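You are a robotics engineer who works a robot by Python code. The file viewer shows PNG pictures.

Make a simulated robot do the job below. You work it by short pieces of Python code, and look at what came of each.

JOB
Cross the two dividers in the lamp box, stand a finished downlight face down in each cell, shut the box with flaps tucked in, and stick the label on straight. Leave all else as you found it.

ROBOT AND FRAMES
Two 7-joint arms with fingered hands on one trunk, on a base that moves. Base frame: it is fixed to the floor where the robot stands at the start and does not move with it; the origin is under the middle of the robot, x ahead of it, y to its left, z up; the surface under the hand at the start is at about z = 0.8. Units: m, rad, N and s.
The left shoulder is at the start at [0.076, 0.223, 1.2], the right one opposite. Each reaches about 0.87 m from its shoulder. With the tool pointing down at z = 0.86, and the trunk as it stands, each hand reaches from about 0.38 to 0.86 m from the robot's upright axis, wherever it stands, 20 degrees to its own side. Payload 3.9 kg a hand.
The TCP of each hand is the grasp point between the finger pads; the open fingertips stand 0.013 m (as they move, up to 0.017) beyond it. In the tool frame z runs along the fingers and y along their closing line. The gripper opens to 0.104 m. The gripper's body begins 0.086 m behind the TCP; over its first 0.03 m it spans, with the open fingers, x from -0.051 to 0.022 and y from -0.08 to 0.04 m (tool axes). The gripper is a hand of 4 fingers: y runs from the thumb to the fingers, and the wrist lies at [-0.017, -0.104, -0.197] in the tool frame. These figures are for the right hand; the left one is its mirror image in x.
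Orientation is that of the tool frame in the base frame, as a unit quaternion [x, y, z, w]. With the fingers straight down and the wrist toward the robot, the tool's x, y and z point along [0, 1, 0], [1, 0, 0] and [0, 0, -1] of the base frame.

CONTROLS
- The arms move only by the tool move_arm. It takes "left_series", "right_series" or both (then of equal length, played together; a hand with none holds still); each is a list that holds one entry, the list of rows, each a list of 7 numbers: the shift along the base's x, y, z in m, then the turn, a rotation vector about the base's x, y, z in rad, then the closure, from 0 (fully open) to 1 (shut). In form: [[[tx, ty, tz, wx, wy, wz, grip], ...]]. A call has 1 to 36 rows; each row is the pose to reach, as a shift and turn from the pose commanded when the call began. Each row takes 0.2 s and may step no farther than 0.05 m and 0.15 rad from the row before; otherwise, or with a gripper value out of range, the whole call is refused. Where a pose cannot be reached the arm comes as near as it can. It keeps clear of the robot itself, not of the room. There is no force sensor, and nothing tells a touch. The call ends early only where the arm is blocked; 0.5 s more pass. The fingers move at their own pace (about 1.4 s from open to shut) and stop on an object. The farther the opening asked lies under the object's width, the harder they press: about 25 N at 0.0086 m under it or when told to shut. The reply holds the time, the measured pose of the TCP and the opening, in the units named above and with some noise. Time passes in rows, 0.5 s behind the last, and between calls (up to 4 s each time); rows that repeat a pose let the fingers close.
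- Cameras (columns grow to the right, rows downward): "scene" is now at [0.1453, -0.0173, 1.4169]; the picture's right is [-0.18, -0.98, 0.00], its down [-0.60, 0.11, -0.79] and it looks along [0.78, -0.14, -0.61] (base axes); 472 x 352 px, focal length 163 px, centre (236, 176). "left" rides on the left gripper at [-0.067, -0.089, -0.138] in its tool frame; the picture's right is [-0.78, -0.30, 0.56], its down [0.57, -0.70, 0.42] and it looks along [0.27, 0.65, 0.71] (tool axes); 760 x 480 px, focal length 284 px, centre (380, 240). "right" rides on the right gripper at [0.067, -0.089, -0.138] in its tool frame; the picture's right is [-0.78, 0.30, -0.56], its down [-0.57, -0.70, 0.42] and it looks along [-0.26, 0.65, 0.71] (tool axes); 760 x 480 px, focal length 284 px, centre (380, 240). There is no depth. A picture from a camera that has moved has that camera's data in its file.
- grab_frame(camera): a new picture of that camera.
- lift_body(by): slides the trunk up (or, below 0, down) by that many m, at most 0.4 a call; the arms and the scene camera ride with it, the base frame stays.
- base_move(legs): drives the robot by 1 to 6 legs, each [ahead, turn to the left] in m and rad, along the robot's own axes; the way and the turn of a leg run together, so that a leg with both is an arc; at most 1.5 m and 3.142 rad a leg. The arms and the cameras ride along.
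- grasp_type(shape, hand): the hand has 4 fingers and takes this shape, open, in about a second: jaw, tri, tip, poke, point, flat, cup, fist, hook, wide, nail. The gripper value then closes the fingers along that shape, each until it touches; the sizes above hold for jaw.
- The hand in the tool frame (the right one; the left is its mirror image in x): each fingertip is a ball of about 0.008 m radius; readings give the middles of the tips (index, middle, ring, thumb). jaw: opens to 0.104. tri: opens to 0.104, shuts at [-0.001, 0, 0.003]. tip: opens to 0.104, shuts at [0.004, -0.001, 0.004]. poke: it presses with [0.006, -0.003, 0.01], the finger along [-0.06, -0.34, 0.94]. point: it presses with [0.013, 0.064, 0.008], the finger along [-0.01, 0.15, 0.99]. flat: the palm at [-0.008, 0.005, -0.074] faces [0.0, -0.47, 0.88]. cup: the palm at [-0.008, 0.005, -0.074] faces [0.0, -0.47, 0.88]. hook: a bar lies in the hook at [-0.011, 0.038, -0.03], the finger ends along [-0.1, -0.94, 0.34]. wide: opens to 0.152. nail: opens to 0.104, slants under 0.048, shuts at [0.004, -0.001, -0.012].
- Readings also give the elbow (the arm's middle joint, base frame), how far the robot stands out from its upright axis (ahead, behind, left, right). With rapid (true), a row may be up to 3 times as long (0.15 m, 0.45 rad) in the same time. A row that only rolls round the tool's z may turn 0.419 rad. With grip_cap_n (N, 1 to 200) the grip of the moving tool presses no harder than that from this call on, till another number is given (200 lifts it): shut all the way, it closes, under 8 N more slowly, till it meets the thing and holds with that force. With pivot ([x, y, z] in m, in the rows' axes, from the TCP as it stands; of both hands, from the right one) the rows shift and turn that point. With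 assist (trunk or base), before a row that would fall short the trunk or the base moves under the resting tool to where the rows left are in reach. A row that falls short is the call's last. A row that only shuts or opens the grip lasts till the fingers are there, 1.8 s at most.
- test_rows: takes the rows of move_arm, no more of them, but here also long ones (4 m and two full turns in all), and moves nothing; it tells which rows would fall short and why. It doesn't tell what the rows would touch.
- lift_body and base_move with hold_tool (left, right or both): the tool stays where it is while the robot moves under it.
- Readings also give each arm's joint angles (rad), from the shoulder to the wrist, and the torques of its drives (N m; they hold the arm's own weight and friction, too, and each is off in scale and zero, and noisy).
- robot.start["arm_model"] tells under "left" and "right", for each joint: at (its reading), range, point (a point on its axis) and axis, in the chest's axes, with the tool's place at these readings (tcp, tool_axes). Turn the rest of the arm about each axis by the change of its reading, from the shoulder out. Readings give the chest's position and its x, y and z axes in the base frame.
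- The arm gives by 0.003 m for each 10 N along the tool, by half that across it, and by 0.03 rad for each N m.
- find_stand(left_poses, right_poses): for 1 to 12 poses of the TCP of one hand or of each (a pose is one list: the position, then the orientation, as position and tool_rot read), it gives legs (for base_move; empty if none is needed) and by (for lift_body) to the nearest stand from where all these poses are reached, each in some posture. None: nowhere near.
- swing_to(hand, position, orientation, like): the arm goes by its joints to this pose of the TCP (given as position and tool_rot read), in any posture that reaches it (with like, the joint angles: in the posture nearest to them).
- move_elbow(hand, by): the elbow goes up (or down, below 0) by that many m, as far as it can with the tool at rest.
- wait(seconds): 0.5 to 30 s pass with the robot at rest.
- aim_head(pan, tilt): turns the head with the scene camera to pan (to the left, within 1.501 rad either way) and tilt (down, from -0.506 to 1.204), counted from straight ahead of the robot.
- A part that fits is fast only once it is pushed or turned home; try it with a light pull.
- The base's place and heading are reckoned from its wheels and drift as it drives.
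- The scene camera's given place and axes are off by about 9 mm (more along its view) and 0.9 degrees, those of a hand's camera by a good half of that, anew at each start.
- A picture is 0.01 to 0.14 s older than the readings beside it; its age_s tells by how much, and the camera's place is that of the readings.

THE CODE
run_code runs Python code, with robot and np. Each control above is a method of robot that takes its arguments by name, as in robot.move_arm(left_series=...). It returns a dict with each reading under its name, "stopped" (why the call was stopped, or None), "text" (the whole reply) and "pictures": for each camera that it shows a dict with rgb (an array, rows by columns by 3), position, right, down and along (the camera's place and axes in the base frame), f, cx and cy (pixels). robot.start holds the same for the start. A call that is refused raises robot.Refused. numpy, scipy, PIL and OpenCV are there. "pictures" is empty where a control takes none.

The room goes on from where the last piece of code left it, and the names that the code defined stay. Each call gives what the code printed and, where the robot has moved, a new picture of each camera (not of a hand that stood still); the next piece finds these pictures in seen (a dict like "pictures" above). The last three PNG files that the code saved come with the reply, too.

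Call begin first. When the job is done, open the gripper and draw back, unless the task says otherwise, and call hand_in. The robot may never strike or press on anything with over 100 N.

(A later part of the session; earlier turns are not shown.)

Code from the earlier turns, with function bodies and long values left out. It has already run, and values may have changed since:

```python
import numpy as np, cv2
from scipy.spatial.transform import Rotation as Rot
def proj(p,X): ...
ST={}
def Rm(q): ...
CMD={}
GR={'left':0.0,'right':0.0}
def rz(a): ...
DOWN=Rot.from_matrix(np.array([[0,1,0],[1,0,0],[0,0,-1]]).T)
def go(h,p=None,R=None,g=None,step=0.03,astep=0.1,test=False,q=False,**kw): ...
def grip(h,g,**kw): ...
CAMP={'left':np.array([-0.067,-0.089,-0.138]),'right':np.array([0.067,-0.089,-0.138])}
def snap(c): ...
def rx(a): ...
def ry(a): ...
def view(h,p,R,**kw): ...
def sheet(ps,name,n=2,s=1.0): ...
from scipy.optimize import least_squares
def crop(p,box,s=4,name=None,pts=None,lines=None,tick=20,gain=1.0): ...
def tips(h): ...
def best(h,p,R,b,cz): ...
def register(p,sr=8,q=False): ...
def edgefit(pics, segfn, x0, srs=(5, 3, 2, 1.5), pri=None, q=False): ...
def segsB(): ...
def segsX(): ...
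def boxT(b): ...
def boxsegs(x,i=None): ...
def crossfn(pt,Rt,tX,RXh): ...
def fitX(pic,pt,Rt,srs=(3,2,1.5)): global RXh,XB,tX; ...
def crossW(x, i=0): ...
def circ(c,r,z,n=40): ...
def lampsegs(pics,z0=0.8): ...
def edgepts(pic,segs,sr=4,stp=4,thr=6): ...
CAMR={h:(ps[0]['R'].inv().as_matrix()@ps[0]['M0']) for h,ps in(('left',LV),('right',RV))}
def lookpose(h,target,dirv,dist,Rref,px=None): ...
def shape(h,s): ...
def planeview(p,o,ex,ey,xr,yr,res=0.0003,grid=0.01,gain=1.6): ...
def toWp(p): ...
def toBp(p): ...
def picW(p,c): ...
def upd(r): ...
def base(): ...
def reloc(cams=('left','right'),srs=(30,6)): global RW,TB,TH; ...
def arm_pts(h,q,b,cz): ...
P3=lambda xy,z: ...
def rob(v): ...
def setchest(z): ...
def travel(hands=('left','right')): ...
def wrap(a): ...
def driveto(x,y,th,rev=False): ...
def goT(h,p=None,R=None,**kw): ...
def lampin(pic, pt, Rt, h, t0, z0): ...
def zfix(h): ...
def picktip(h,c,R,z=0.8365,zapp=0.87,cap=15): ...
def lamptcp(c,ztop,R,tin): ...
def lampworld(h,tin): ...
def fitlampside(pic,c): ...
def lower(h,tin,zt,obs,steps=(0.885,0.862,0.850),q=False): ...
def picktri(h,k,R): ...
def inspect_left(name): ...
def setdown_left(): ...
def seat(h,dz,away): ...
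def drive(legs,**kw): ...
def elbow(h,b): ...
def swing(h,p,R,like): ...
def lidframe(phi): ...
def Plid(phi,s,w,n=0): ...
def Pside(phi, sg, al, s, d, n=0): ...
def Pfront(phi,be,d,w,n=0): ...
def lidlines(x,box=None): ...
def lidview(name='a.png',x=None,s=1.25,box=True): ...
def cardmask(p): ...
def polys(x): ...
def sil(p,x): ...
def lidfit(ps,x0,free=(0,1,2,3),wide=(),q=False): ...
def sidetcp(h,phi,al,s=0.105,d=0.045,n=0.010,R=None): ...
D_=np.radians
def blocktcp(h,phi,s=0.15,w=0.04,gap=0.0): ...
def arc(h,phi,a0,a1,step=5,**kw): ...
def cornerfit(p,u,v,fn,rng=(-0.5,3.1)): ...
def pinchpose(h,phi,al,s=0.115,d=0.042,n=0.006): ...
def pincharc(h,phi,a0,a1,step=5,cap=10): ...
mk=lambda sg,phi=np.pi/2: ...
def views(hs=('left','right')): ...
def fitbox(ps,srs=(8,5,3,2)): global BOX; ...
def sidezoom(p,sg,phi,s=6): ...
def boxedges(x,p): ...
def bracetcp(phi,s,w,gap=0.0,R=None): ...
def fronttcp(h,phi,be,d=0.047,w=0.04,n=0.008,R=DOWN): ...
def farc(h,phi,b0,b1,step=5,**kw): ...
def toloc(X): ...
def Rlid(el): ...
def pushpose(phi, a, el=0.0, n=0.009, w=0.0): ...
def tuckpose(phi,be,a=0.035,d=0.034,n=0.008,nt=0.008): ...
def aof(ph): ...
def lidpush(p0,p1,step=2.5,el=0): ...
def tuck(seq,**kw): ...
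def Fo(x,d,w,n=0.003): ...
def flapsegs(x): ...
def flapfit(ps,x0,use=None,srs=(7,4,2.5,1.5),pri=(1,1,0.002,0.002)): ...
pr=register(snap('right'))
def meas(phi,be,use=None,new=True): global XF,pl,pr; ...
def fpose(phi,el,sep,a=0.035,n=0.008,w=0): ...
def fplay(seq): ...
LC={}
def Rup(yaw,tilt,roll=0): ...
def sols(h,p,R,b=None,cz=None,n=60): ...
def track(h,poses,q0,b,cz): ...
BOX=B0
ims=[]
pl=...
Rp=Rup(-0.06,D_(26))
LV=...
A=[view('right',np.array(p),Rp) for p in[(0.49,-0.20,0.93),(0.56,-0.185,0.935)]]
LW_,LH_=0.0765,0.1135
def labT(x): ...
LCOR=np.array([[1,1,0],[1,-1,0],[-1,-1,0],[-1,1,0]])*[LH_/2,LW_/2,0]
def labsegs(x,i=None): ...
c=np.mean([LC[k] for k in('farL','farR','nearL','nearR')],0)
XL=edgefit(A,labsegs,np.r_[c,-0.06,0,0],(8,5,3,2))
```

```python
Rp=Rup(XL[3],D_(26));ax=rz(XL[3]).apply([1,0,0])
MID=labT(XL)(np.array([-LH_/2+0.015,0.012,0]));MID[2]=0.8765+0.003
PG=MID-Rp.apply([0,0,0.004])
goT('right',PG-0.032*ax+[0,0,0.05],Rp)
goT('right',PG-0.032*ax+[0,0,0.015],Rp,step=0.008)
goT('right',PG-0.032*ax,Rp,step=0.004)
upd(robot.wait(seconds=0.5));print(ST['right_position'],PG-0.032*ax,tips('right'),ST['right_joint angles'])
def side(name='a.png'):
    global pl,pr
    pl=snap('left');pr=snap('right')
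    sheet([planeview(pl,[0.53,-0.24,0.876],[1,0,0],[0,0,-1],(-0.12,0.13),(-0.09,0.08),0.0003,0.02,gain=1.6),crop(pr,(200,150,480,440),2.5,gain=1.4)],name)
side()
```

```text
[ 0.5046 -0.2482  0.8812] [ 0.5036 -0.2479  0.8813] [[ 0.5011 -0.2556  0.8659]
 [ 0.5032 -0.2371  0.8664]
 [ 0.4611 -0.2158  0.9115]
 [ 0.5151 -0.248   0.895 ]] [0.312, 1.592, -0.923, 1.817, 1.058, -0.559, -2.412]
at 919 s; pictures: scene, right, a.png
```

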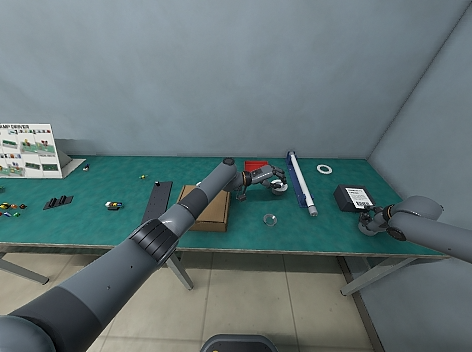

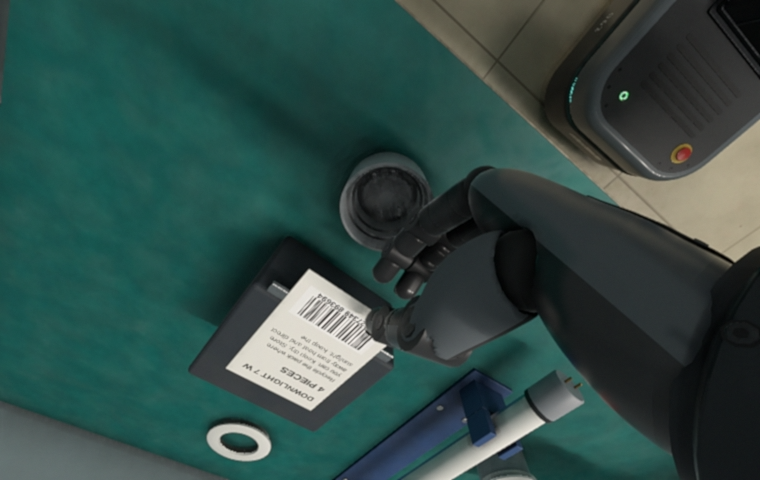

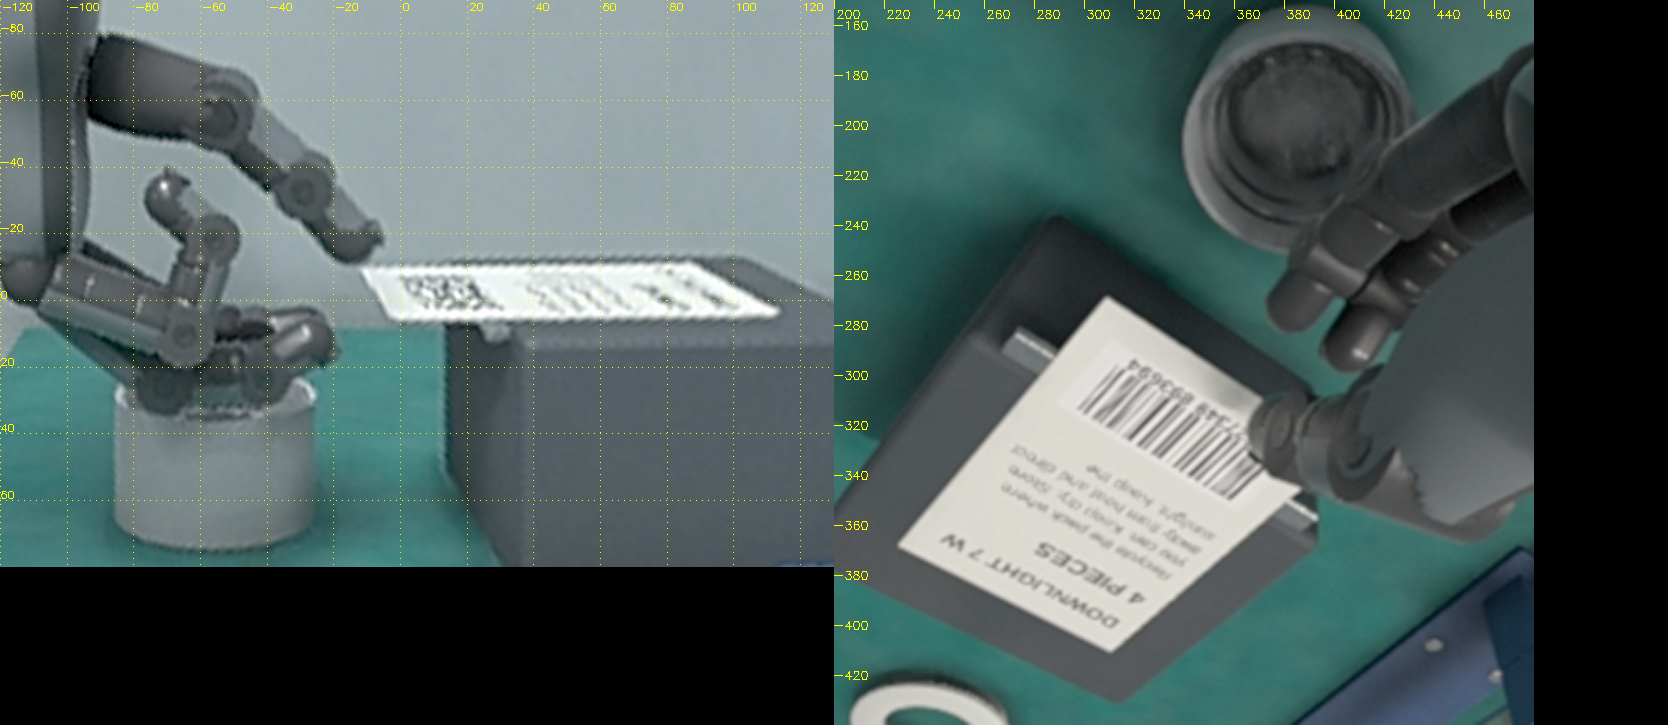

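```python
PG=PG+[0,0.002,0]
goT('right',PG-0.012*ax,Rp,step=0.004)
goT('right',PG,Rp,step=0.003)
upd(robot.wait(seconds=0.5));print(ST['right_position'],PG,tips('right'))
side()
```

```text
[ 0.535  -0.249   0.8804] [ 0.5355 -0.2479  0.8813] [[ 0.5315 -0.2564  0.8651]
 [ 0.5336 -0.2379  0.8656]
 [ 0.4915 -0.2166  0.9107]
 [ 0.5454 -0.2488  0.8942]]
at 922 s; pictures: scene, right, a.png
```

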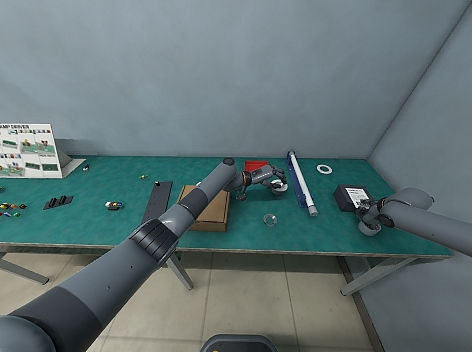

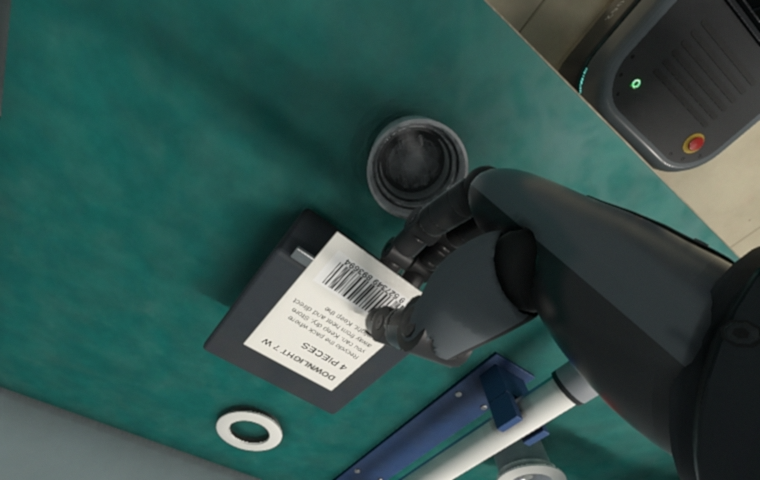

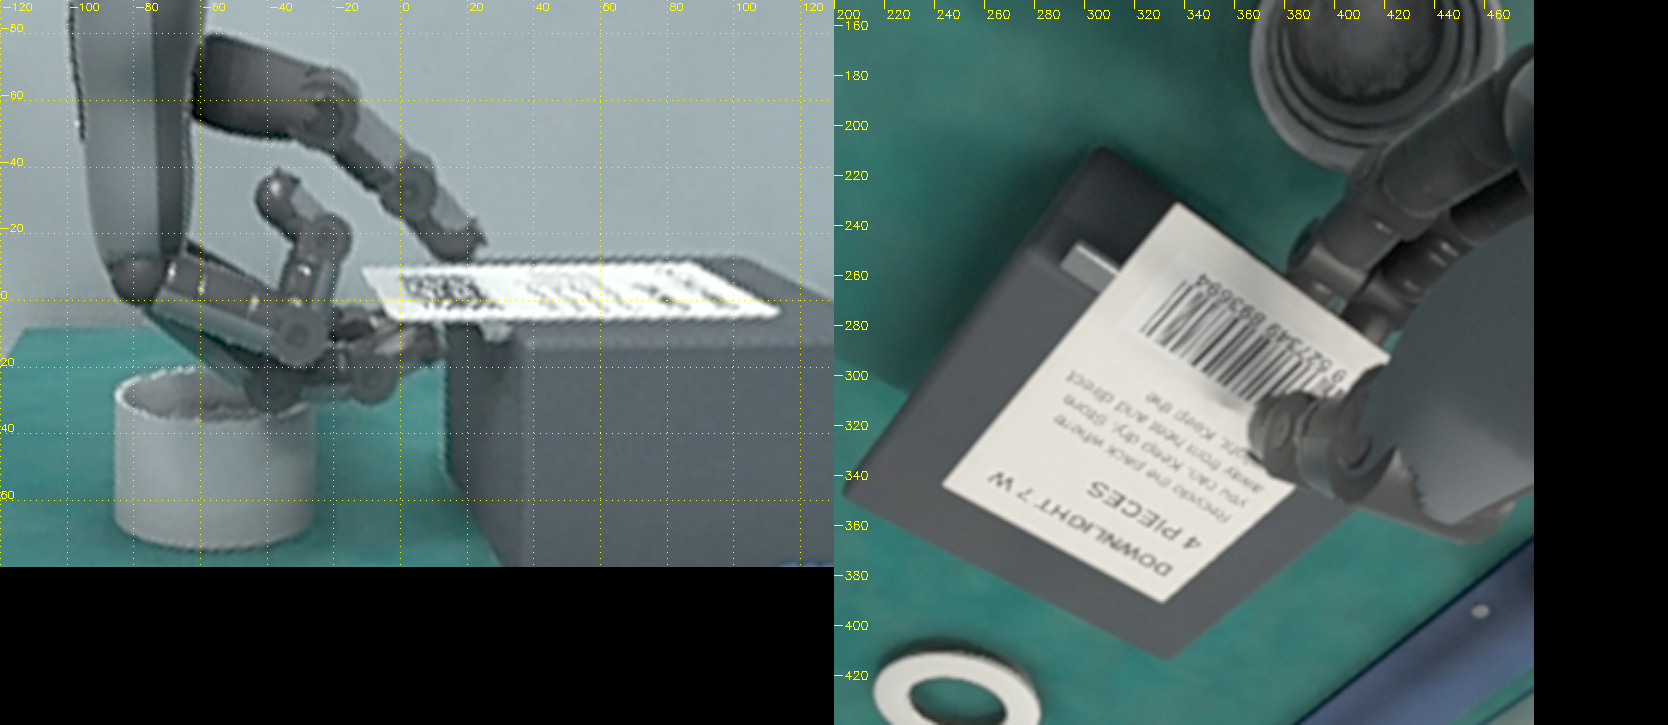

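```python
PG=PG+0.002*ax
goT('right',PG,Rp,step=0.003)
grip('right',1.0,grip_cap_n=7)
upd(robot.wait(seconds=1.0));print(ST['right_width'],ST['right_fingertips'],tips('right'))
side()
```

```text
right pos [ 0.5379 -0.2501  0.8798] err mm [ 0.4 -2.1 -1.5] roterr [ 0.001 -0.001  0.004] w 0.0 t 923.3
0.0 [[0.0072, 0.0058, 0.0046], [-0.0106, 0.0071, 0.003], [-0.0297, -0.0059, -0.0629], [0.0003, -0.007, 0.0022]] [[ 0.5389 -0.2574  0.8727]
 [ 0.538  -0.2395  0.8722]
 [ 0.4856 -0.2174  0.9127]
 [ 0.5428 -0.2507  0.8852]]
at 924 s; pictures: scene, right, a.png
```

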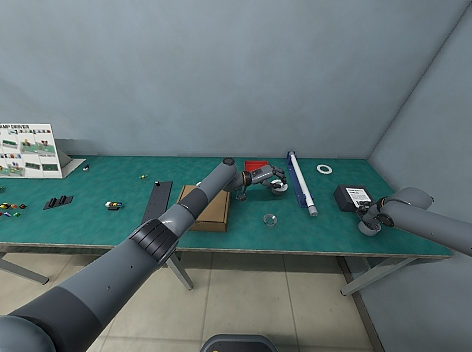

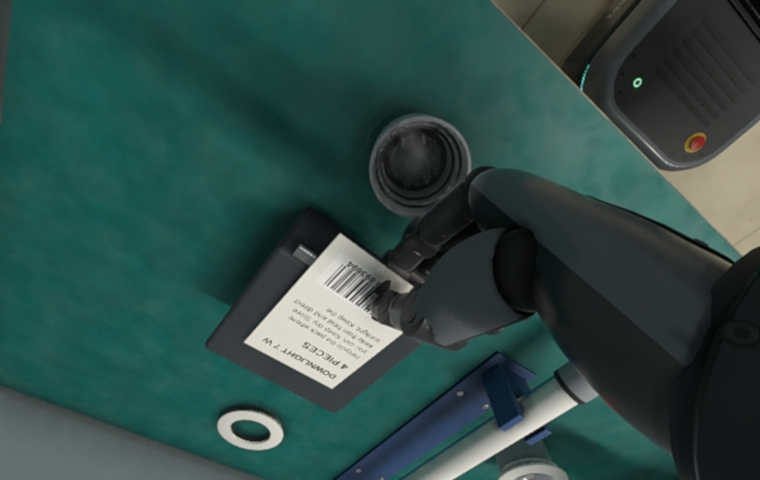

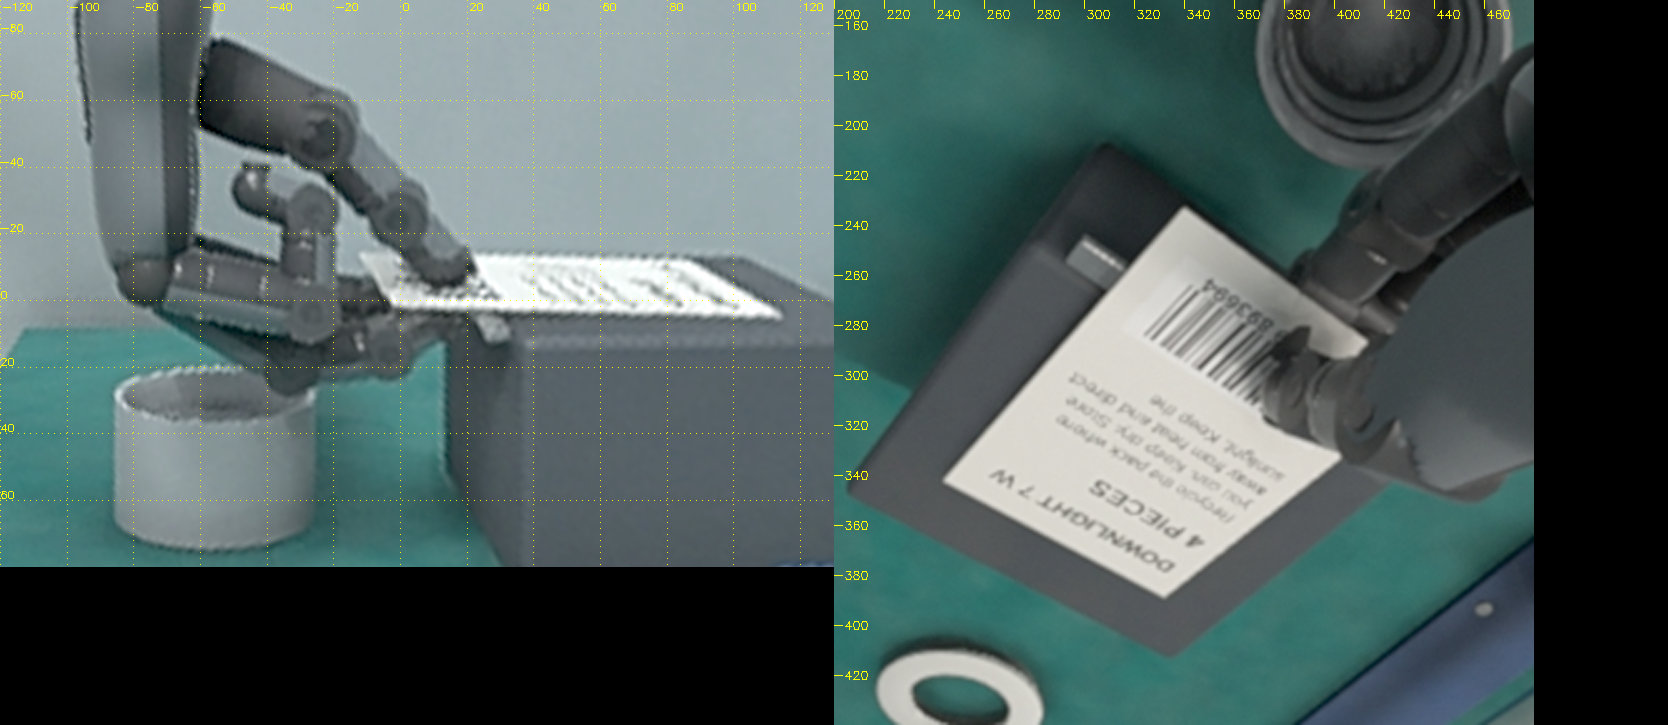

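```python
goT('right',PG+[0,0,0.008],Rup(XL[3],D_(22)),step=0.002)
goT('right',PG+[0,0,0.03],Rup(XL[3],D_(16)),step=0.004)
upd(robot.wait(seconds=0.5));print(ST['right_width'],ST['right_fingertips'])
side()
```

```text
0.0 [[0.0072, 0.0058, 0.0046], [-0.0106, 0.0071, 0.003], [-0.0297, -0.0051, -0.0643], [0.0003, -0.007, 0.0022]]
at 928 s; pictures: scene, right, a.png
```

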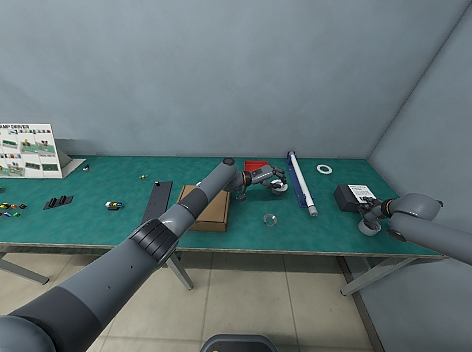

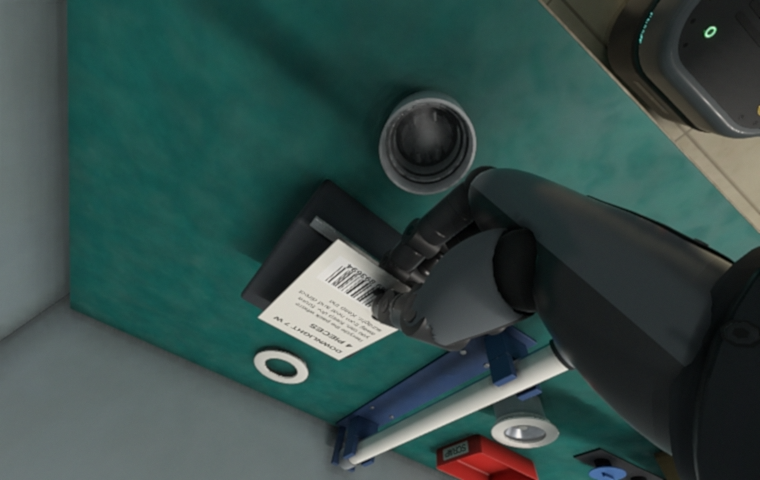

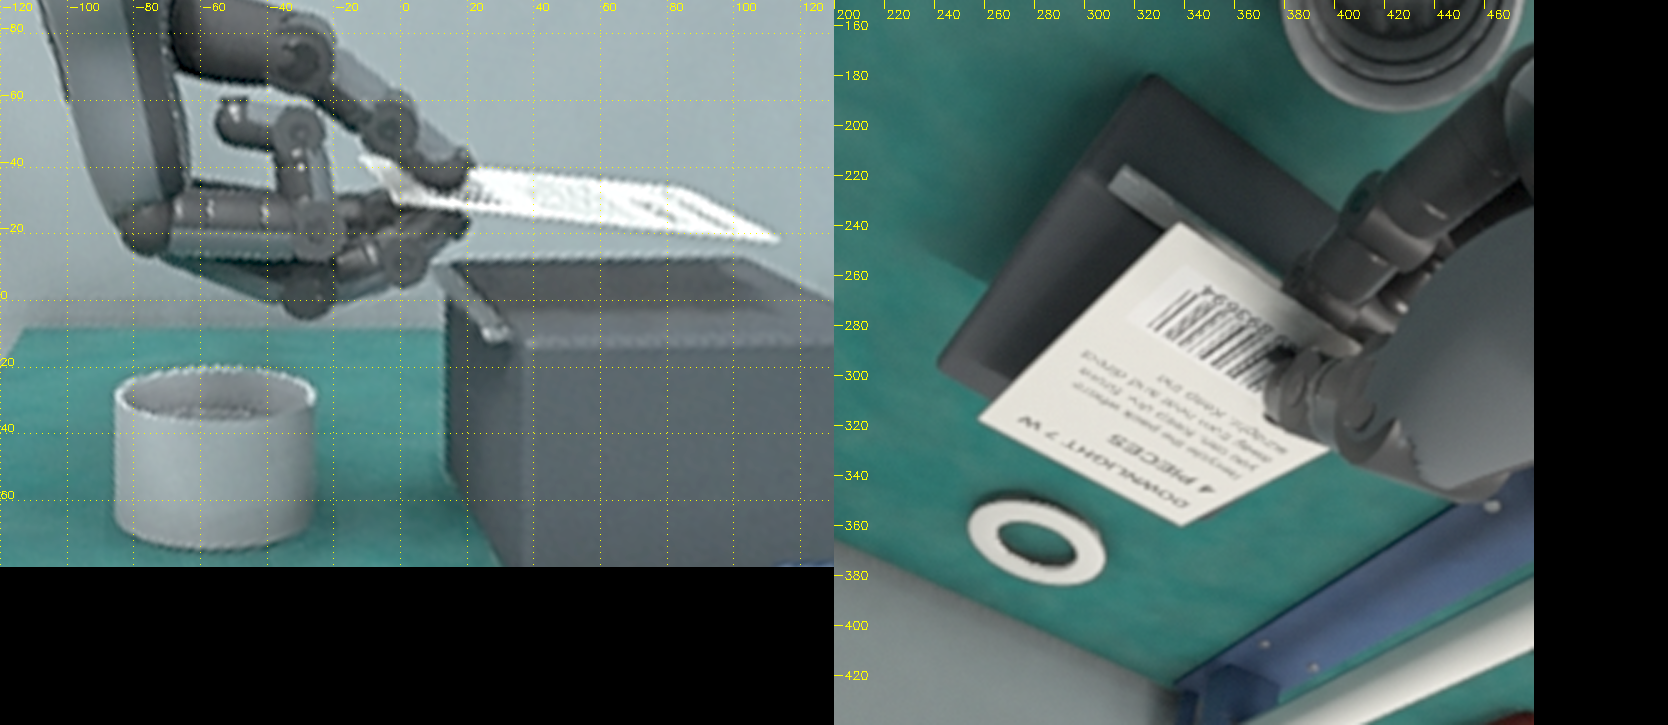

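```python
goT('right',np.array([0.53,-0.24,0.99]),Rup(XL[3],D_(16)),step=0.012)
LV=lookpose('left',(0.58,0.1,1.0),(0.1,-1,-0.55),0.30,rz(-0.7)*ry(-0.6)*DOWN,(560,240));print(LV[0])
goT('left',LV[0]+[0,0.04,0],LV[1],astep=0.08)
goT('right',np.array([0.54,0.06,1.0]),Rup(-0.04,D_(20)),step=0.02)
upd(robot.wait(seconds=0.5))
pl=snap('left');pr=snap('right');print(ST['right_joint angles'],ST['right_elbow'])
sheet([pl,pr],'a.png')
```

```text
[0.6655 0.251  1.0636]
[0.675, 1.122, -0.951, 2.176, 0.625, -1.319, -1.871] [ 0.1786 -0.1934  1.1618]
at 936 s; pictures: scene, right, left, a.png
```

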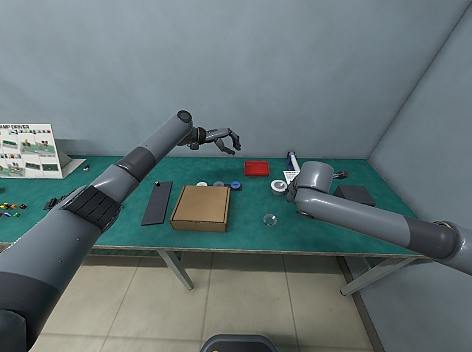

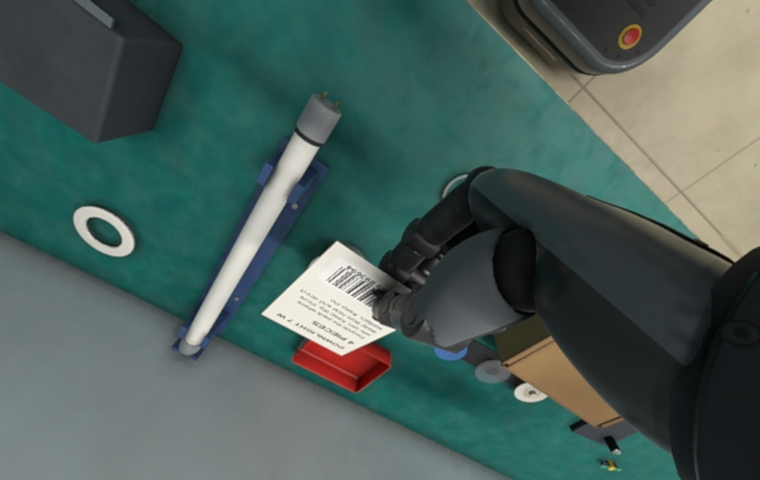

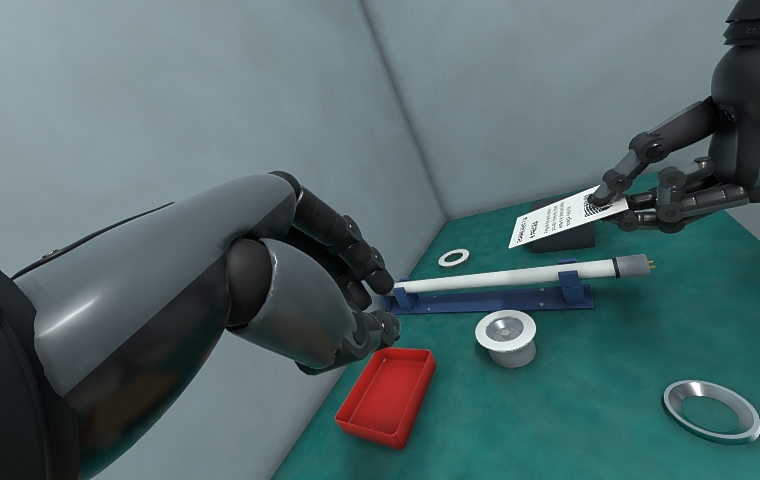

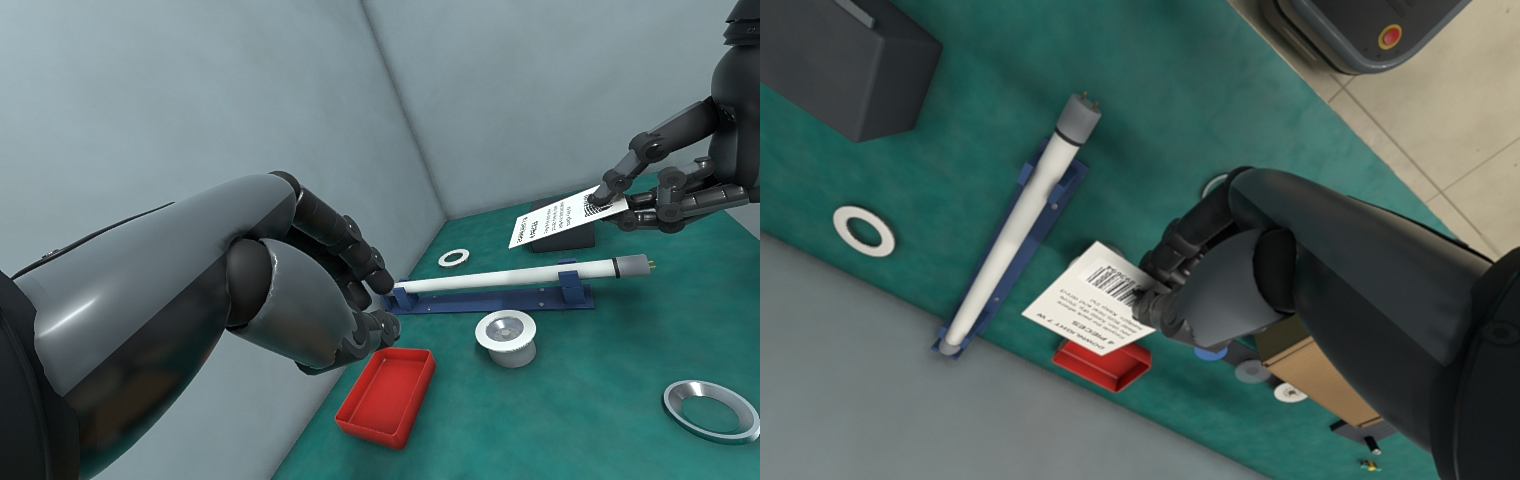

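```python
def cornerlab(obs,x0):
    f=lambda x:np.concatenate([proj(p,labT(x)(LCOR[k]))-uv for p,k,uv in obs])
    s=least_squares(f,x0,x_scale=0.01);return s.x,f(s.x).round(1)
pl=register(pl);pr=register(pr)
x,e=cornerlab([(pr,0,(340,355)),(pr,1,(261,314)),(pr,2,(338,241)),(pl,0,(509,248.5)),(pl,1,(517,219)),(pl,3,(628,208))],[0.58,0.05,0.99,0,0.2,0]);print(x,e)
def labsegs2(x,rngs):
    C=labT(x)(LCOR);return np.array([[C[k]+(C[(k+1)%4]-C[k])*a,C[k]+(C[(k+1)%4]-C[k])*b] for k,a,b in rngs])
RR=[(0,0.05,0.95),(1,0.05,0.95),(2,0.05,0.42),(3,0.42,0.95)]
RL=[(0,0.05,0.95),(1,0.05,0.9),(3,0.05,0.95)]
xr=edgefit([pr],lambda x,i:labsegs2(x,RR),x,(3,2,1.5));print(xr)
xb=edgefit([pr,pl],lambda x,i:labsegs2(x,[RR,RL][i]),x,(3,2,1.5));print(xb)
sheet([crop(pr,(245,225,415,370),5,lines=labsegs(xb)),crop(pl,(495,165,665,265),5,lines=labsegs(xb))],'a.png')
```

```text
reg n 55 dp mm [ 0.6 -0.8 -0.6] med 0.14
reg n 44 dp mm [-0.1  2.2  0.9] med 0.25
[ 0.5812  0.0463  0.9907 -0.0713  0.2247 -0.0499] [ 1.3  0.4  0.2 -1.  -0.7  0.3 -1.  -0.4  0.9 -1.4 -0.2  0.9]
edgefit n 67 med 0.02 inl 0.97
[ 0.5807  0.0462  0.9913 -0.065   0.2166 -0.0535]
edgefit n 124 med 0.21 inl 0.98
[ 0.581   0.0464  0.9908 -0.0618  0.2151 -0.056 ]
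at 936 s; pictures: a.png
```

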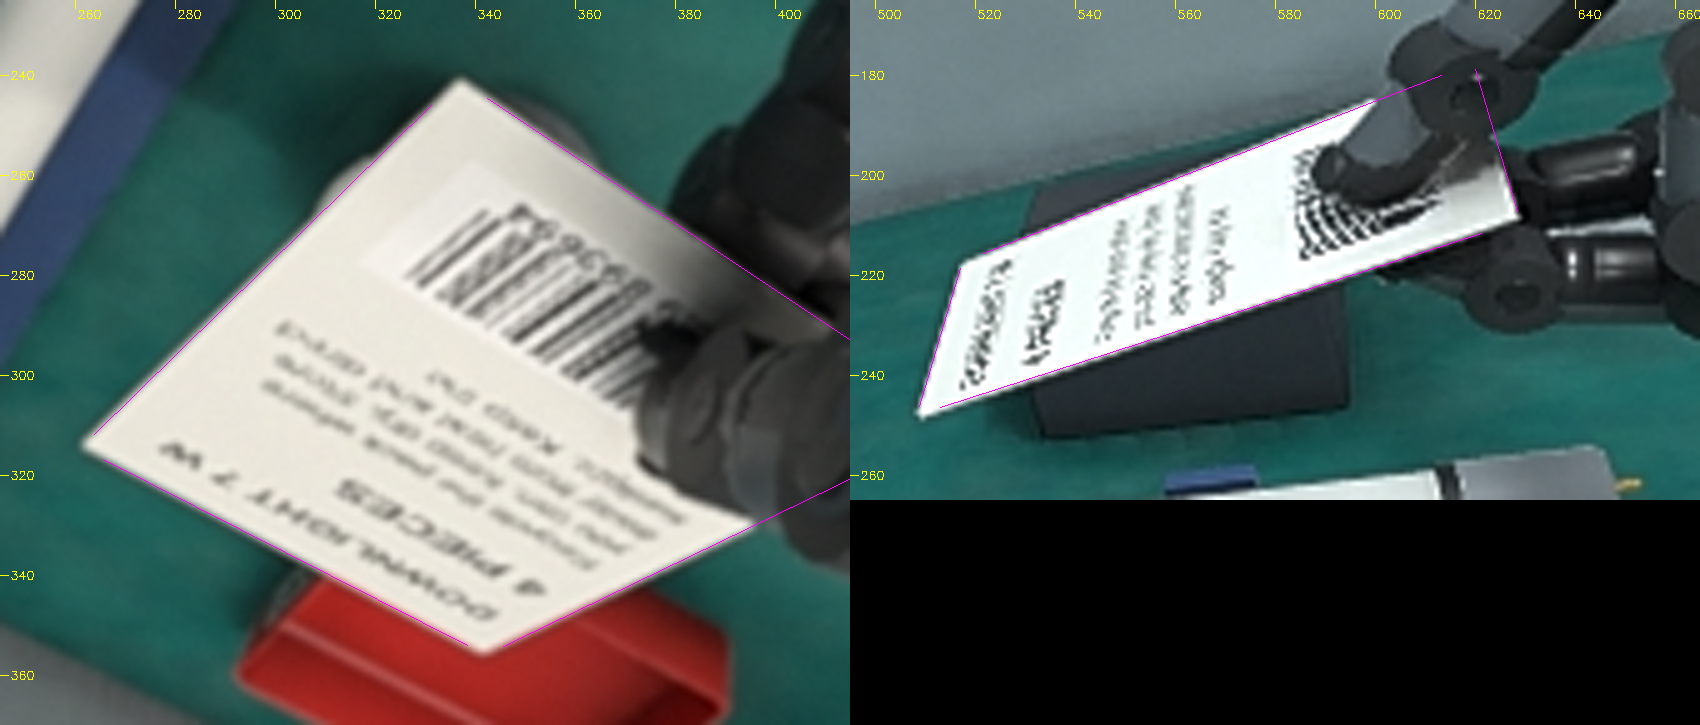

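```python
def inhand(p,x):
    # label pose in the frame of the tool, from the picture's own camera pose
    Rc=np.array([p['right'],p['down'],p['along']]).T
    Rt=Rot.from_matrix(Rc@np.linalg.inv(CAMR['right']));pt=np.array(p['position'])-Rt.apply(CAMP['right'])
    Rl=rz(x[3])*ry(x[4])*rx(x[5])
    return Rt.inv().apply(x[:3]-pt),Rt.inv()*Rl
LT,LR=inhand(pr,xr);print(LT,LR.as_matrix().round(3))
def placepose(slope,dz,zl=0.8705,xf=0.060):
    Rl=rz(BOX[2])*ry(slope);F=boxT(BOX)(np.array([xf,0,zl+dz]));c=F-Rl.apply([LH_/2,0,0])
    Rt=Rl*LR.inv();return c-Rt.apply(LT),Rt
p,R=placepose(D_(21),0.04);print(p,R.as_matrix().T.round(2),go('right',p,R,test=True)[:200])
POKE=np.array([-0.006,-0.003,0.010])
RPK=rz(-1.5)*ry(-0.35)*DOWN
pk=boxT(BOX)(np.array([0.05,0,0.876]))-RPK.apply(POKE)
print(pk,best('left',pk,RPK,base(),ST['chest position'][2]),go('left',pk+[0,0.03,0.05],RPK,test=True)[:200])
```

```text
[ 0.0083 -0.0052  0.0394] [[ 0.023 -0.998 -0.051]
 [-0.134  0.048 -0.99 ]
 [ 0.991  0.03  -0.133]]
[0.5072 0.4397 0.9456] [[-0.02 -1.   -0.06]
 [-0.48  0.06 -0.88]
 [ 0.88  0.01 -0.48]] every row is in reach
[0.593  0.4317 0.8864] (np.float64(0.6159409175433561), array([ 0.9443,  0.5284, -0.5237,  0.6849,  1.8456, -1.3912, -1.5478])) every row is in reach
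at 936 s; pictures: scene
```

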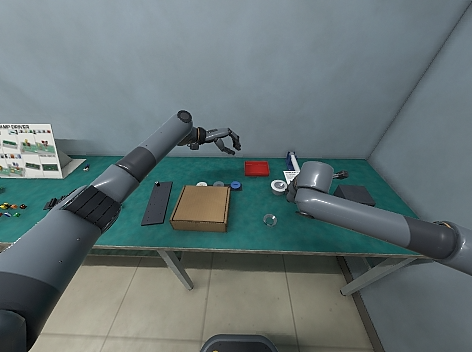

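```python
goT('left',np.array([0.62,0.60,1.04]),RPK,astep=0.08)
shape('left','poke')
goT('left',np.array([0.61,0.585,0.93]),RPK,step=0.015)
print(ST['left_fingertips'],ST['left_width'],GR)
p,R=placepose(D_(21),0.04)
goT('right',p+[0,0,0.04],R,step=0.02,astep=0.05)
goT('right',p,R,step=0.01)
upd(robot.wait(seconds=0.5))
print(ST['right_joint angles'])
```

```text
left hand would fall short: row 8, 9, 10, 11 (row 8: the arm is stretched; short by 0.017 m and 0.035 rad; no clear posture reaches the last pose from here; it does with the base 0.1 m ahead and 0.0 to the left; it does with the tool turned by [0.227, -0.454, 0.122] rad about the base axes; with assist the robot looks for a place from which the rows are in reach)
Traceback (most recent call last):
  File "code157", line 1, in <module>
    goT('left',np.array([0.62,0.60,1.04]),RPK,astep=0.08)
    ~~~^^^^^^^^^^^^^^^^^^^^^^^^^^^^^^^^^^^^^^^^^^^^^^^^^^
  File "code58", line 6, in goT
    print(t); raise Short()
              ^^^^^^^^^^^^^
Short
at 936 s; pictures: scene
```

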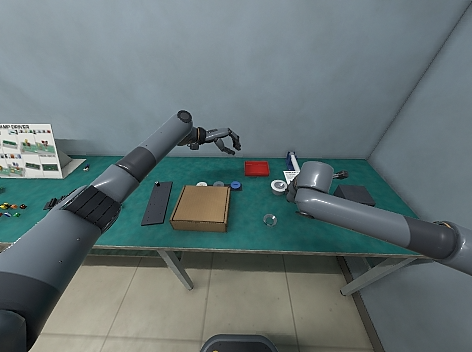

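```python
RPK=rz(-1.4)*ry(-0.35)*DOWN
pk=boxT(BOX)(np.array([0.05,0,0.876]))-RPK.apply(POKE);print(pk+RPK.apply(CAMP['left']),pk+RPK.apply([0.017,-0.104,-0.197]))
RPK0=rz(-1.0)*ry(-0.35)*DOWN
goT('left',np.array([0.58,0.58,1.02]),RPK0,astep=0.08)
shape('left','poke')
goT('left',np.array([0.585,0.56,0.94]),rz(-1.2)*ry(-0.35)*DOWN,step=0.015)
print(ST['left_fingertips'],ST['left_width'],GR,ST['left_joint angles'])
p,R=placepose(D_(21),0.04)
goT('right',p+[0,0,0.04],R,step=0.02,astep=0.05)
goT('right',p,R,step=0.01)
upd(robot.wait(seconds=0.5))
print(ST['right_joint angles'])
```

```text
[0.5044 0.5494 0.9848] [0.5815 0.598  1.0358]
[[-0.0061, -0.0094, -0.0011], [0.0104, -0.0044, -0.0442], [0.0295, -0.0069, -0.0542], [-0.0175, -0.0019, -0.0348]] 0.0001 {'left': 0.0, 'right': 1.0} [0.763, 0.908, -0.52, 1.044, 2.021, -1.234, -1.314]
[1.147, 0.016, -1.267, 1.316, 0.661, -1.475, -1.593]
at 948 s; pictures: scene, right, left
```

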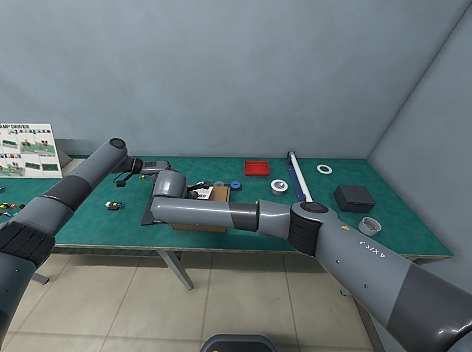

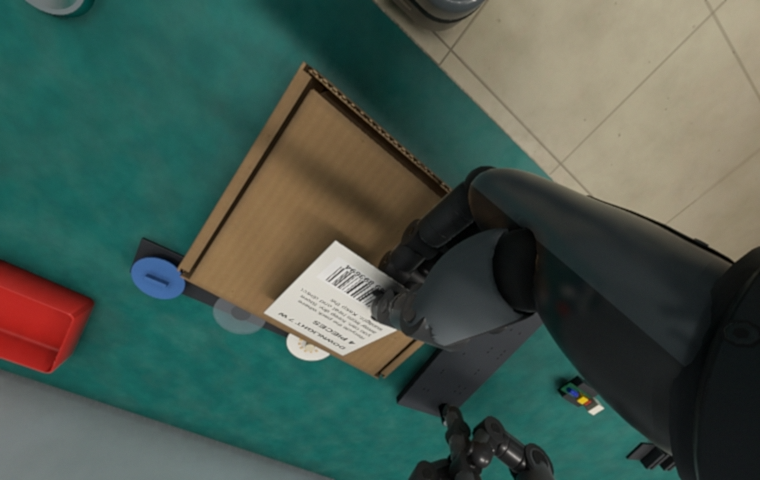

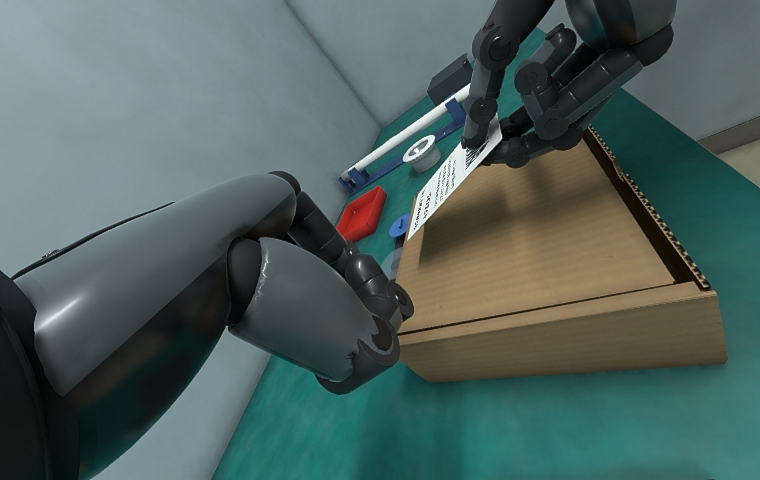

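```python
def boxtop(x,sel):
    hw,ho,zt=0.106,0.1147,0.8712
    S={'Ro':[[-0.09,-ho,zt],[0.09,-ho,zt]],'Ri':[[-0.09,-hw,zt],[0.09,-hw,zt]],'Lo':[[-0.09,ho,zt],[0.07,ho,zt]],'Li':[[-0.09,hw,zt],[0.07,hw,zt]],
       'Lo2':[[0.065,ho,zt],[0.09,ho,zt]],'F':[[-0.0897,-0.1,0.868],[-0.0897,0.0,0.868]],'F2':[[-0.0897,0.0,0.868],[-0.0897,0.1,0.868]],'Lb':[[-0.09,ho,0.8],[0.06,ho,0.8]]}
    return np.array([boxT(np.r_[x[:3],BOX[3:]])(np.array(S[k])) for k in sel])
def labmeas(x0=None,useleft=True,name='a.png'):
    global pl,pr,XLB,LT,LR
    pr=register(snap('right'),q=True);pl=register(snap('left'),q=True)
    if x0 is None:
        Rt=Rm(ST['right_tool_rot']);Rl=Rt*LR;x0=np.r_[ST['right_position']+Rt.apply(LT),Rl.as_euler('ZYX')]
    XLB=edgefit([pr],lambda x,i:labsegs2(x,RR),x0,(5,3,2,1.5))
    LT,LR=inhand(pr,XLB)
    xb=edgefit([pr],lambda x,i:boxtop(x,['Ro','Ri','F','Lo2']),BOX[:3],(5,3,2,1.5));print('box in right pic',xb,BOX[:3])
    C=np.array([rz(-xb[2]).apply(c-[xb[0],xb[1],0]) for c in labT(XLB)(LCOR)]);print(C.round(4),'yaw rel deg',np.degrees(XLB[3]-xb[2]).round(2),'slope,roll',np.degrees(XLB[4:]).round(1))
    sheet([crop(pr,(160,50,460,400),2.5,lines=list(labsegs(XLB))+list(boxtop(xb,['Ro','Ri','F','Lo2'])),gain=1.3),crop(pl,(360,60,740,400),2.5,lines=list(labsegs(XLB))+list(boxtop(BOX,['Lo','Li','F2','Lb'])),gain=1.3)],name)
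labmeas()
```

```text
edgefit n 66 med 0.02 inl 1.0
edgefit n 148 med 0.03 inl 1.0
box in right pic [ 0.5371  0.432  -0.02  ] [ 0.5371  0.4316 -0.0202]
[[ 0.0612  0.0358  0.908 ]
 [ 0.0616 -0.0407  0.9062]
 [-0.0437 -0.0422  0.9486]
 [-0.0441  0.0343  0.9504]] yaw rel deg 0.84 slope,roll [21.9  1.4]
at 948 s; pictures: a.png
```

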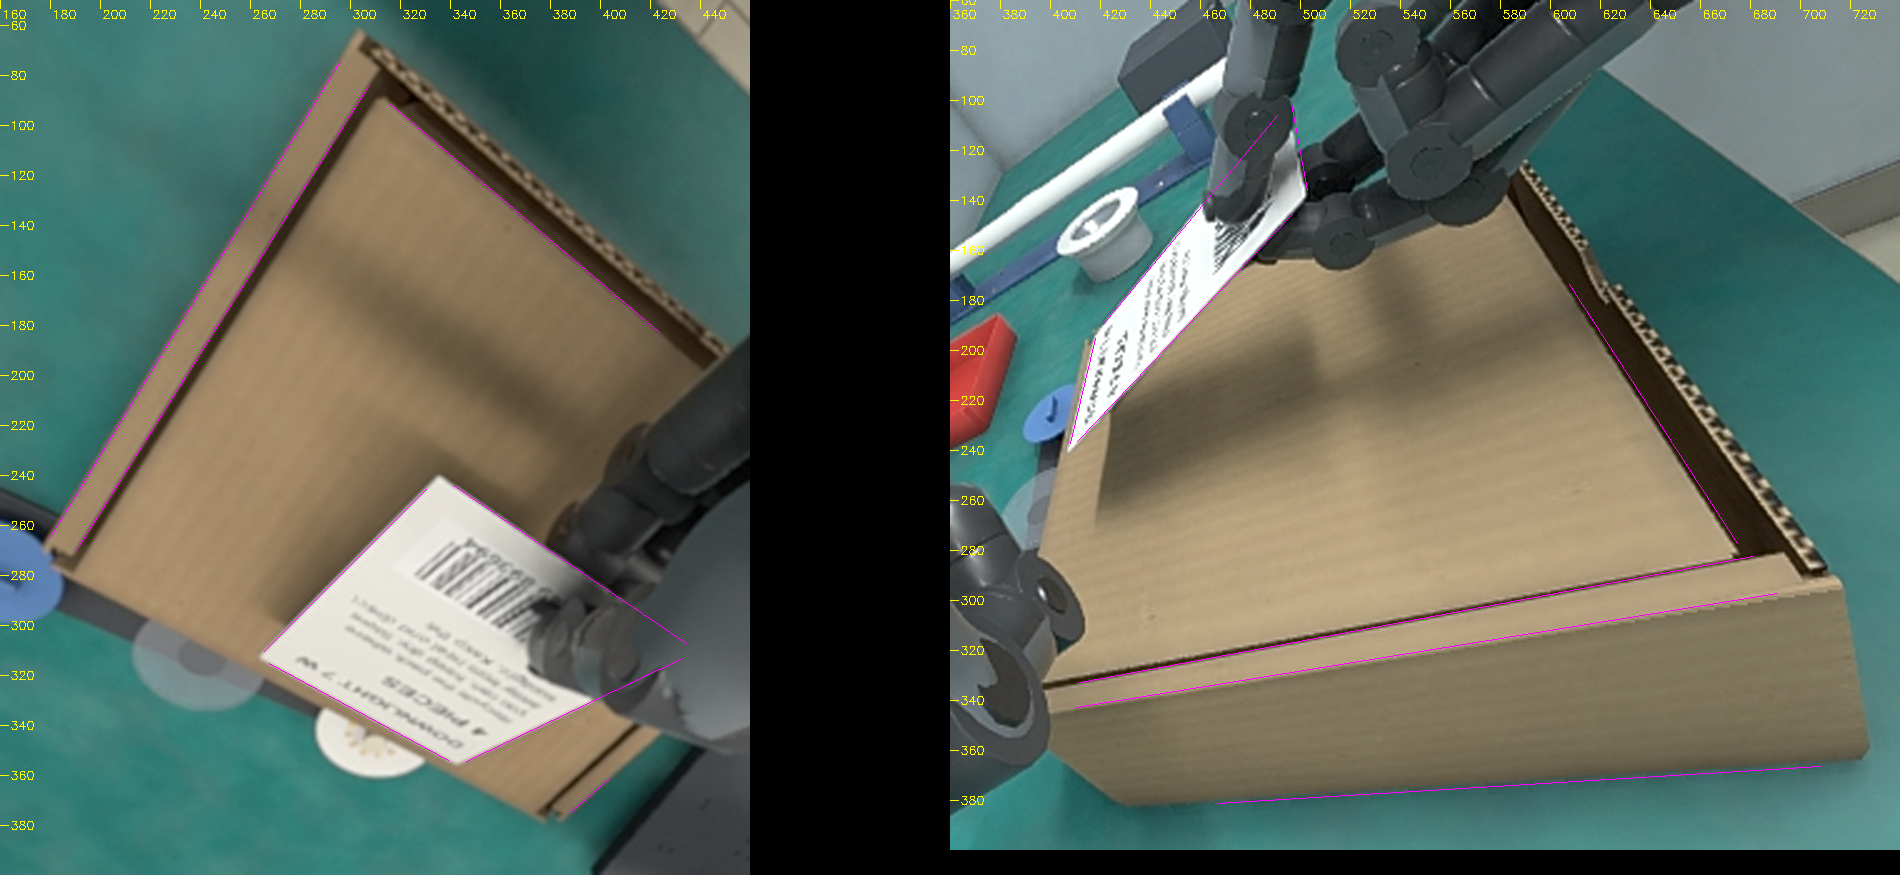

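```python
def correct(slope,dz,zl=0.870,xf=0.060,step=0.004):
    Rl=rz(BOX[2])*ry(slope);F=boxT(BOX)(np.array([xf,0,zl+dz]));c=F-Rl.apply([LH_/2,0,0])
    Rm_=rz(XLB[3])*ry(XLB[4])*rx(XLB[5]);D=Rl*Rm_.inv();p0,R0=CMD['right']
    goT('right',c+D.apply(p0-XLB[:3]),D*R0,step=step,astep=0.02);upd(robot.wait(seconds=0.5))
correct(D_(21),0.008)
labmeas()
```

```text
edgefit n 66 med 0.01 inl 1.0
edgefit n 166 med 0.03 inl 1.0
box in right pic [ 0.5369  0.4323 -0.0201] [ 0.5371  0.4316 -0.0202]
[[ 0.0599  0.0381  0.8787]
 [ 0.0603 -0.0384  0.8784]
 [-0.0457 -0.0391  0.919 ]
 [-0.0461  0.0374  0.9193]] yaw rel deg 0.38 slope,roll [21.   0.2]
at 950 s; pictures: scene, right, a.png
```

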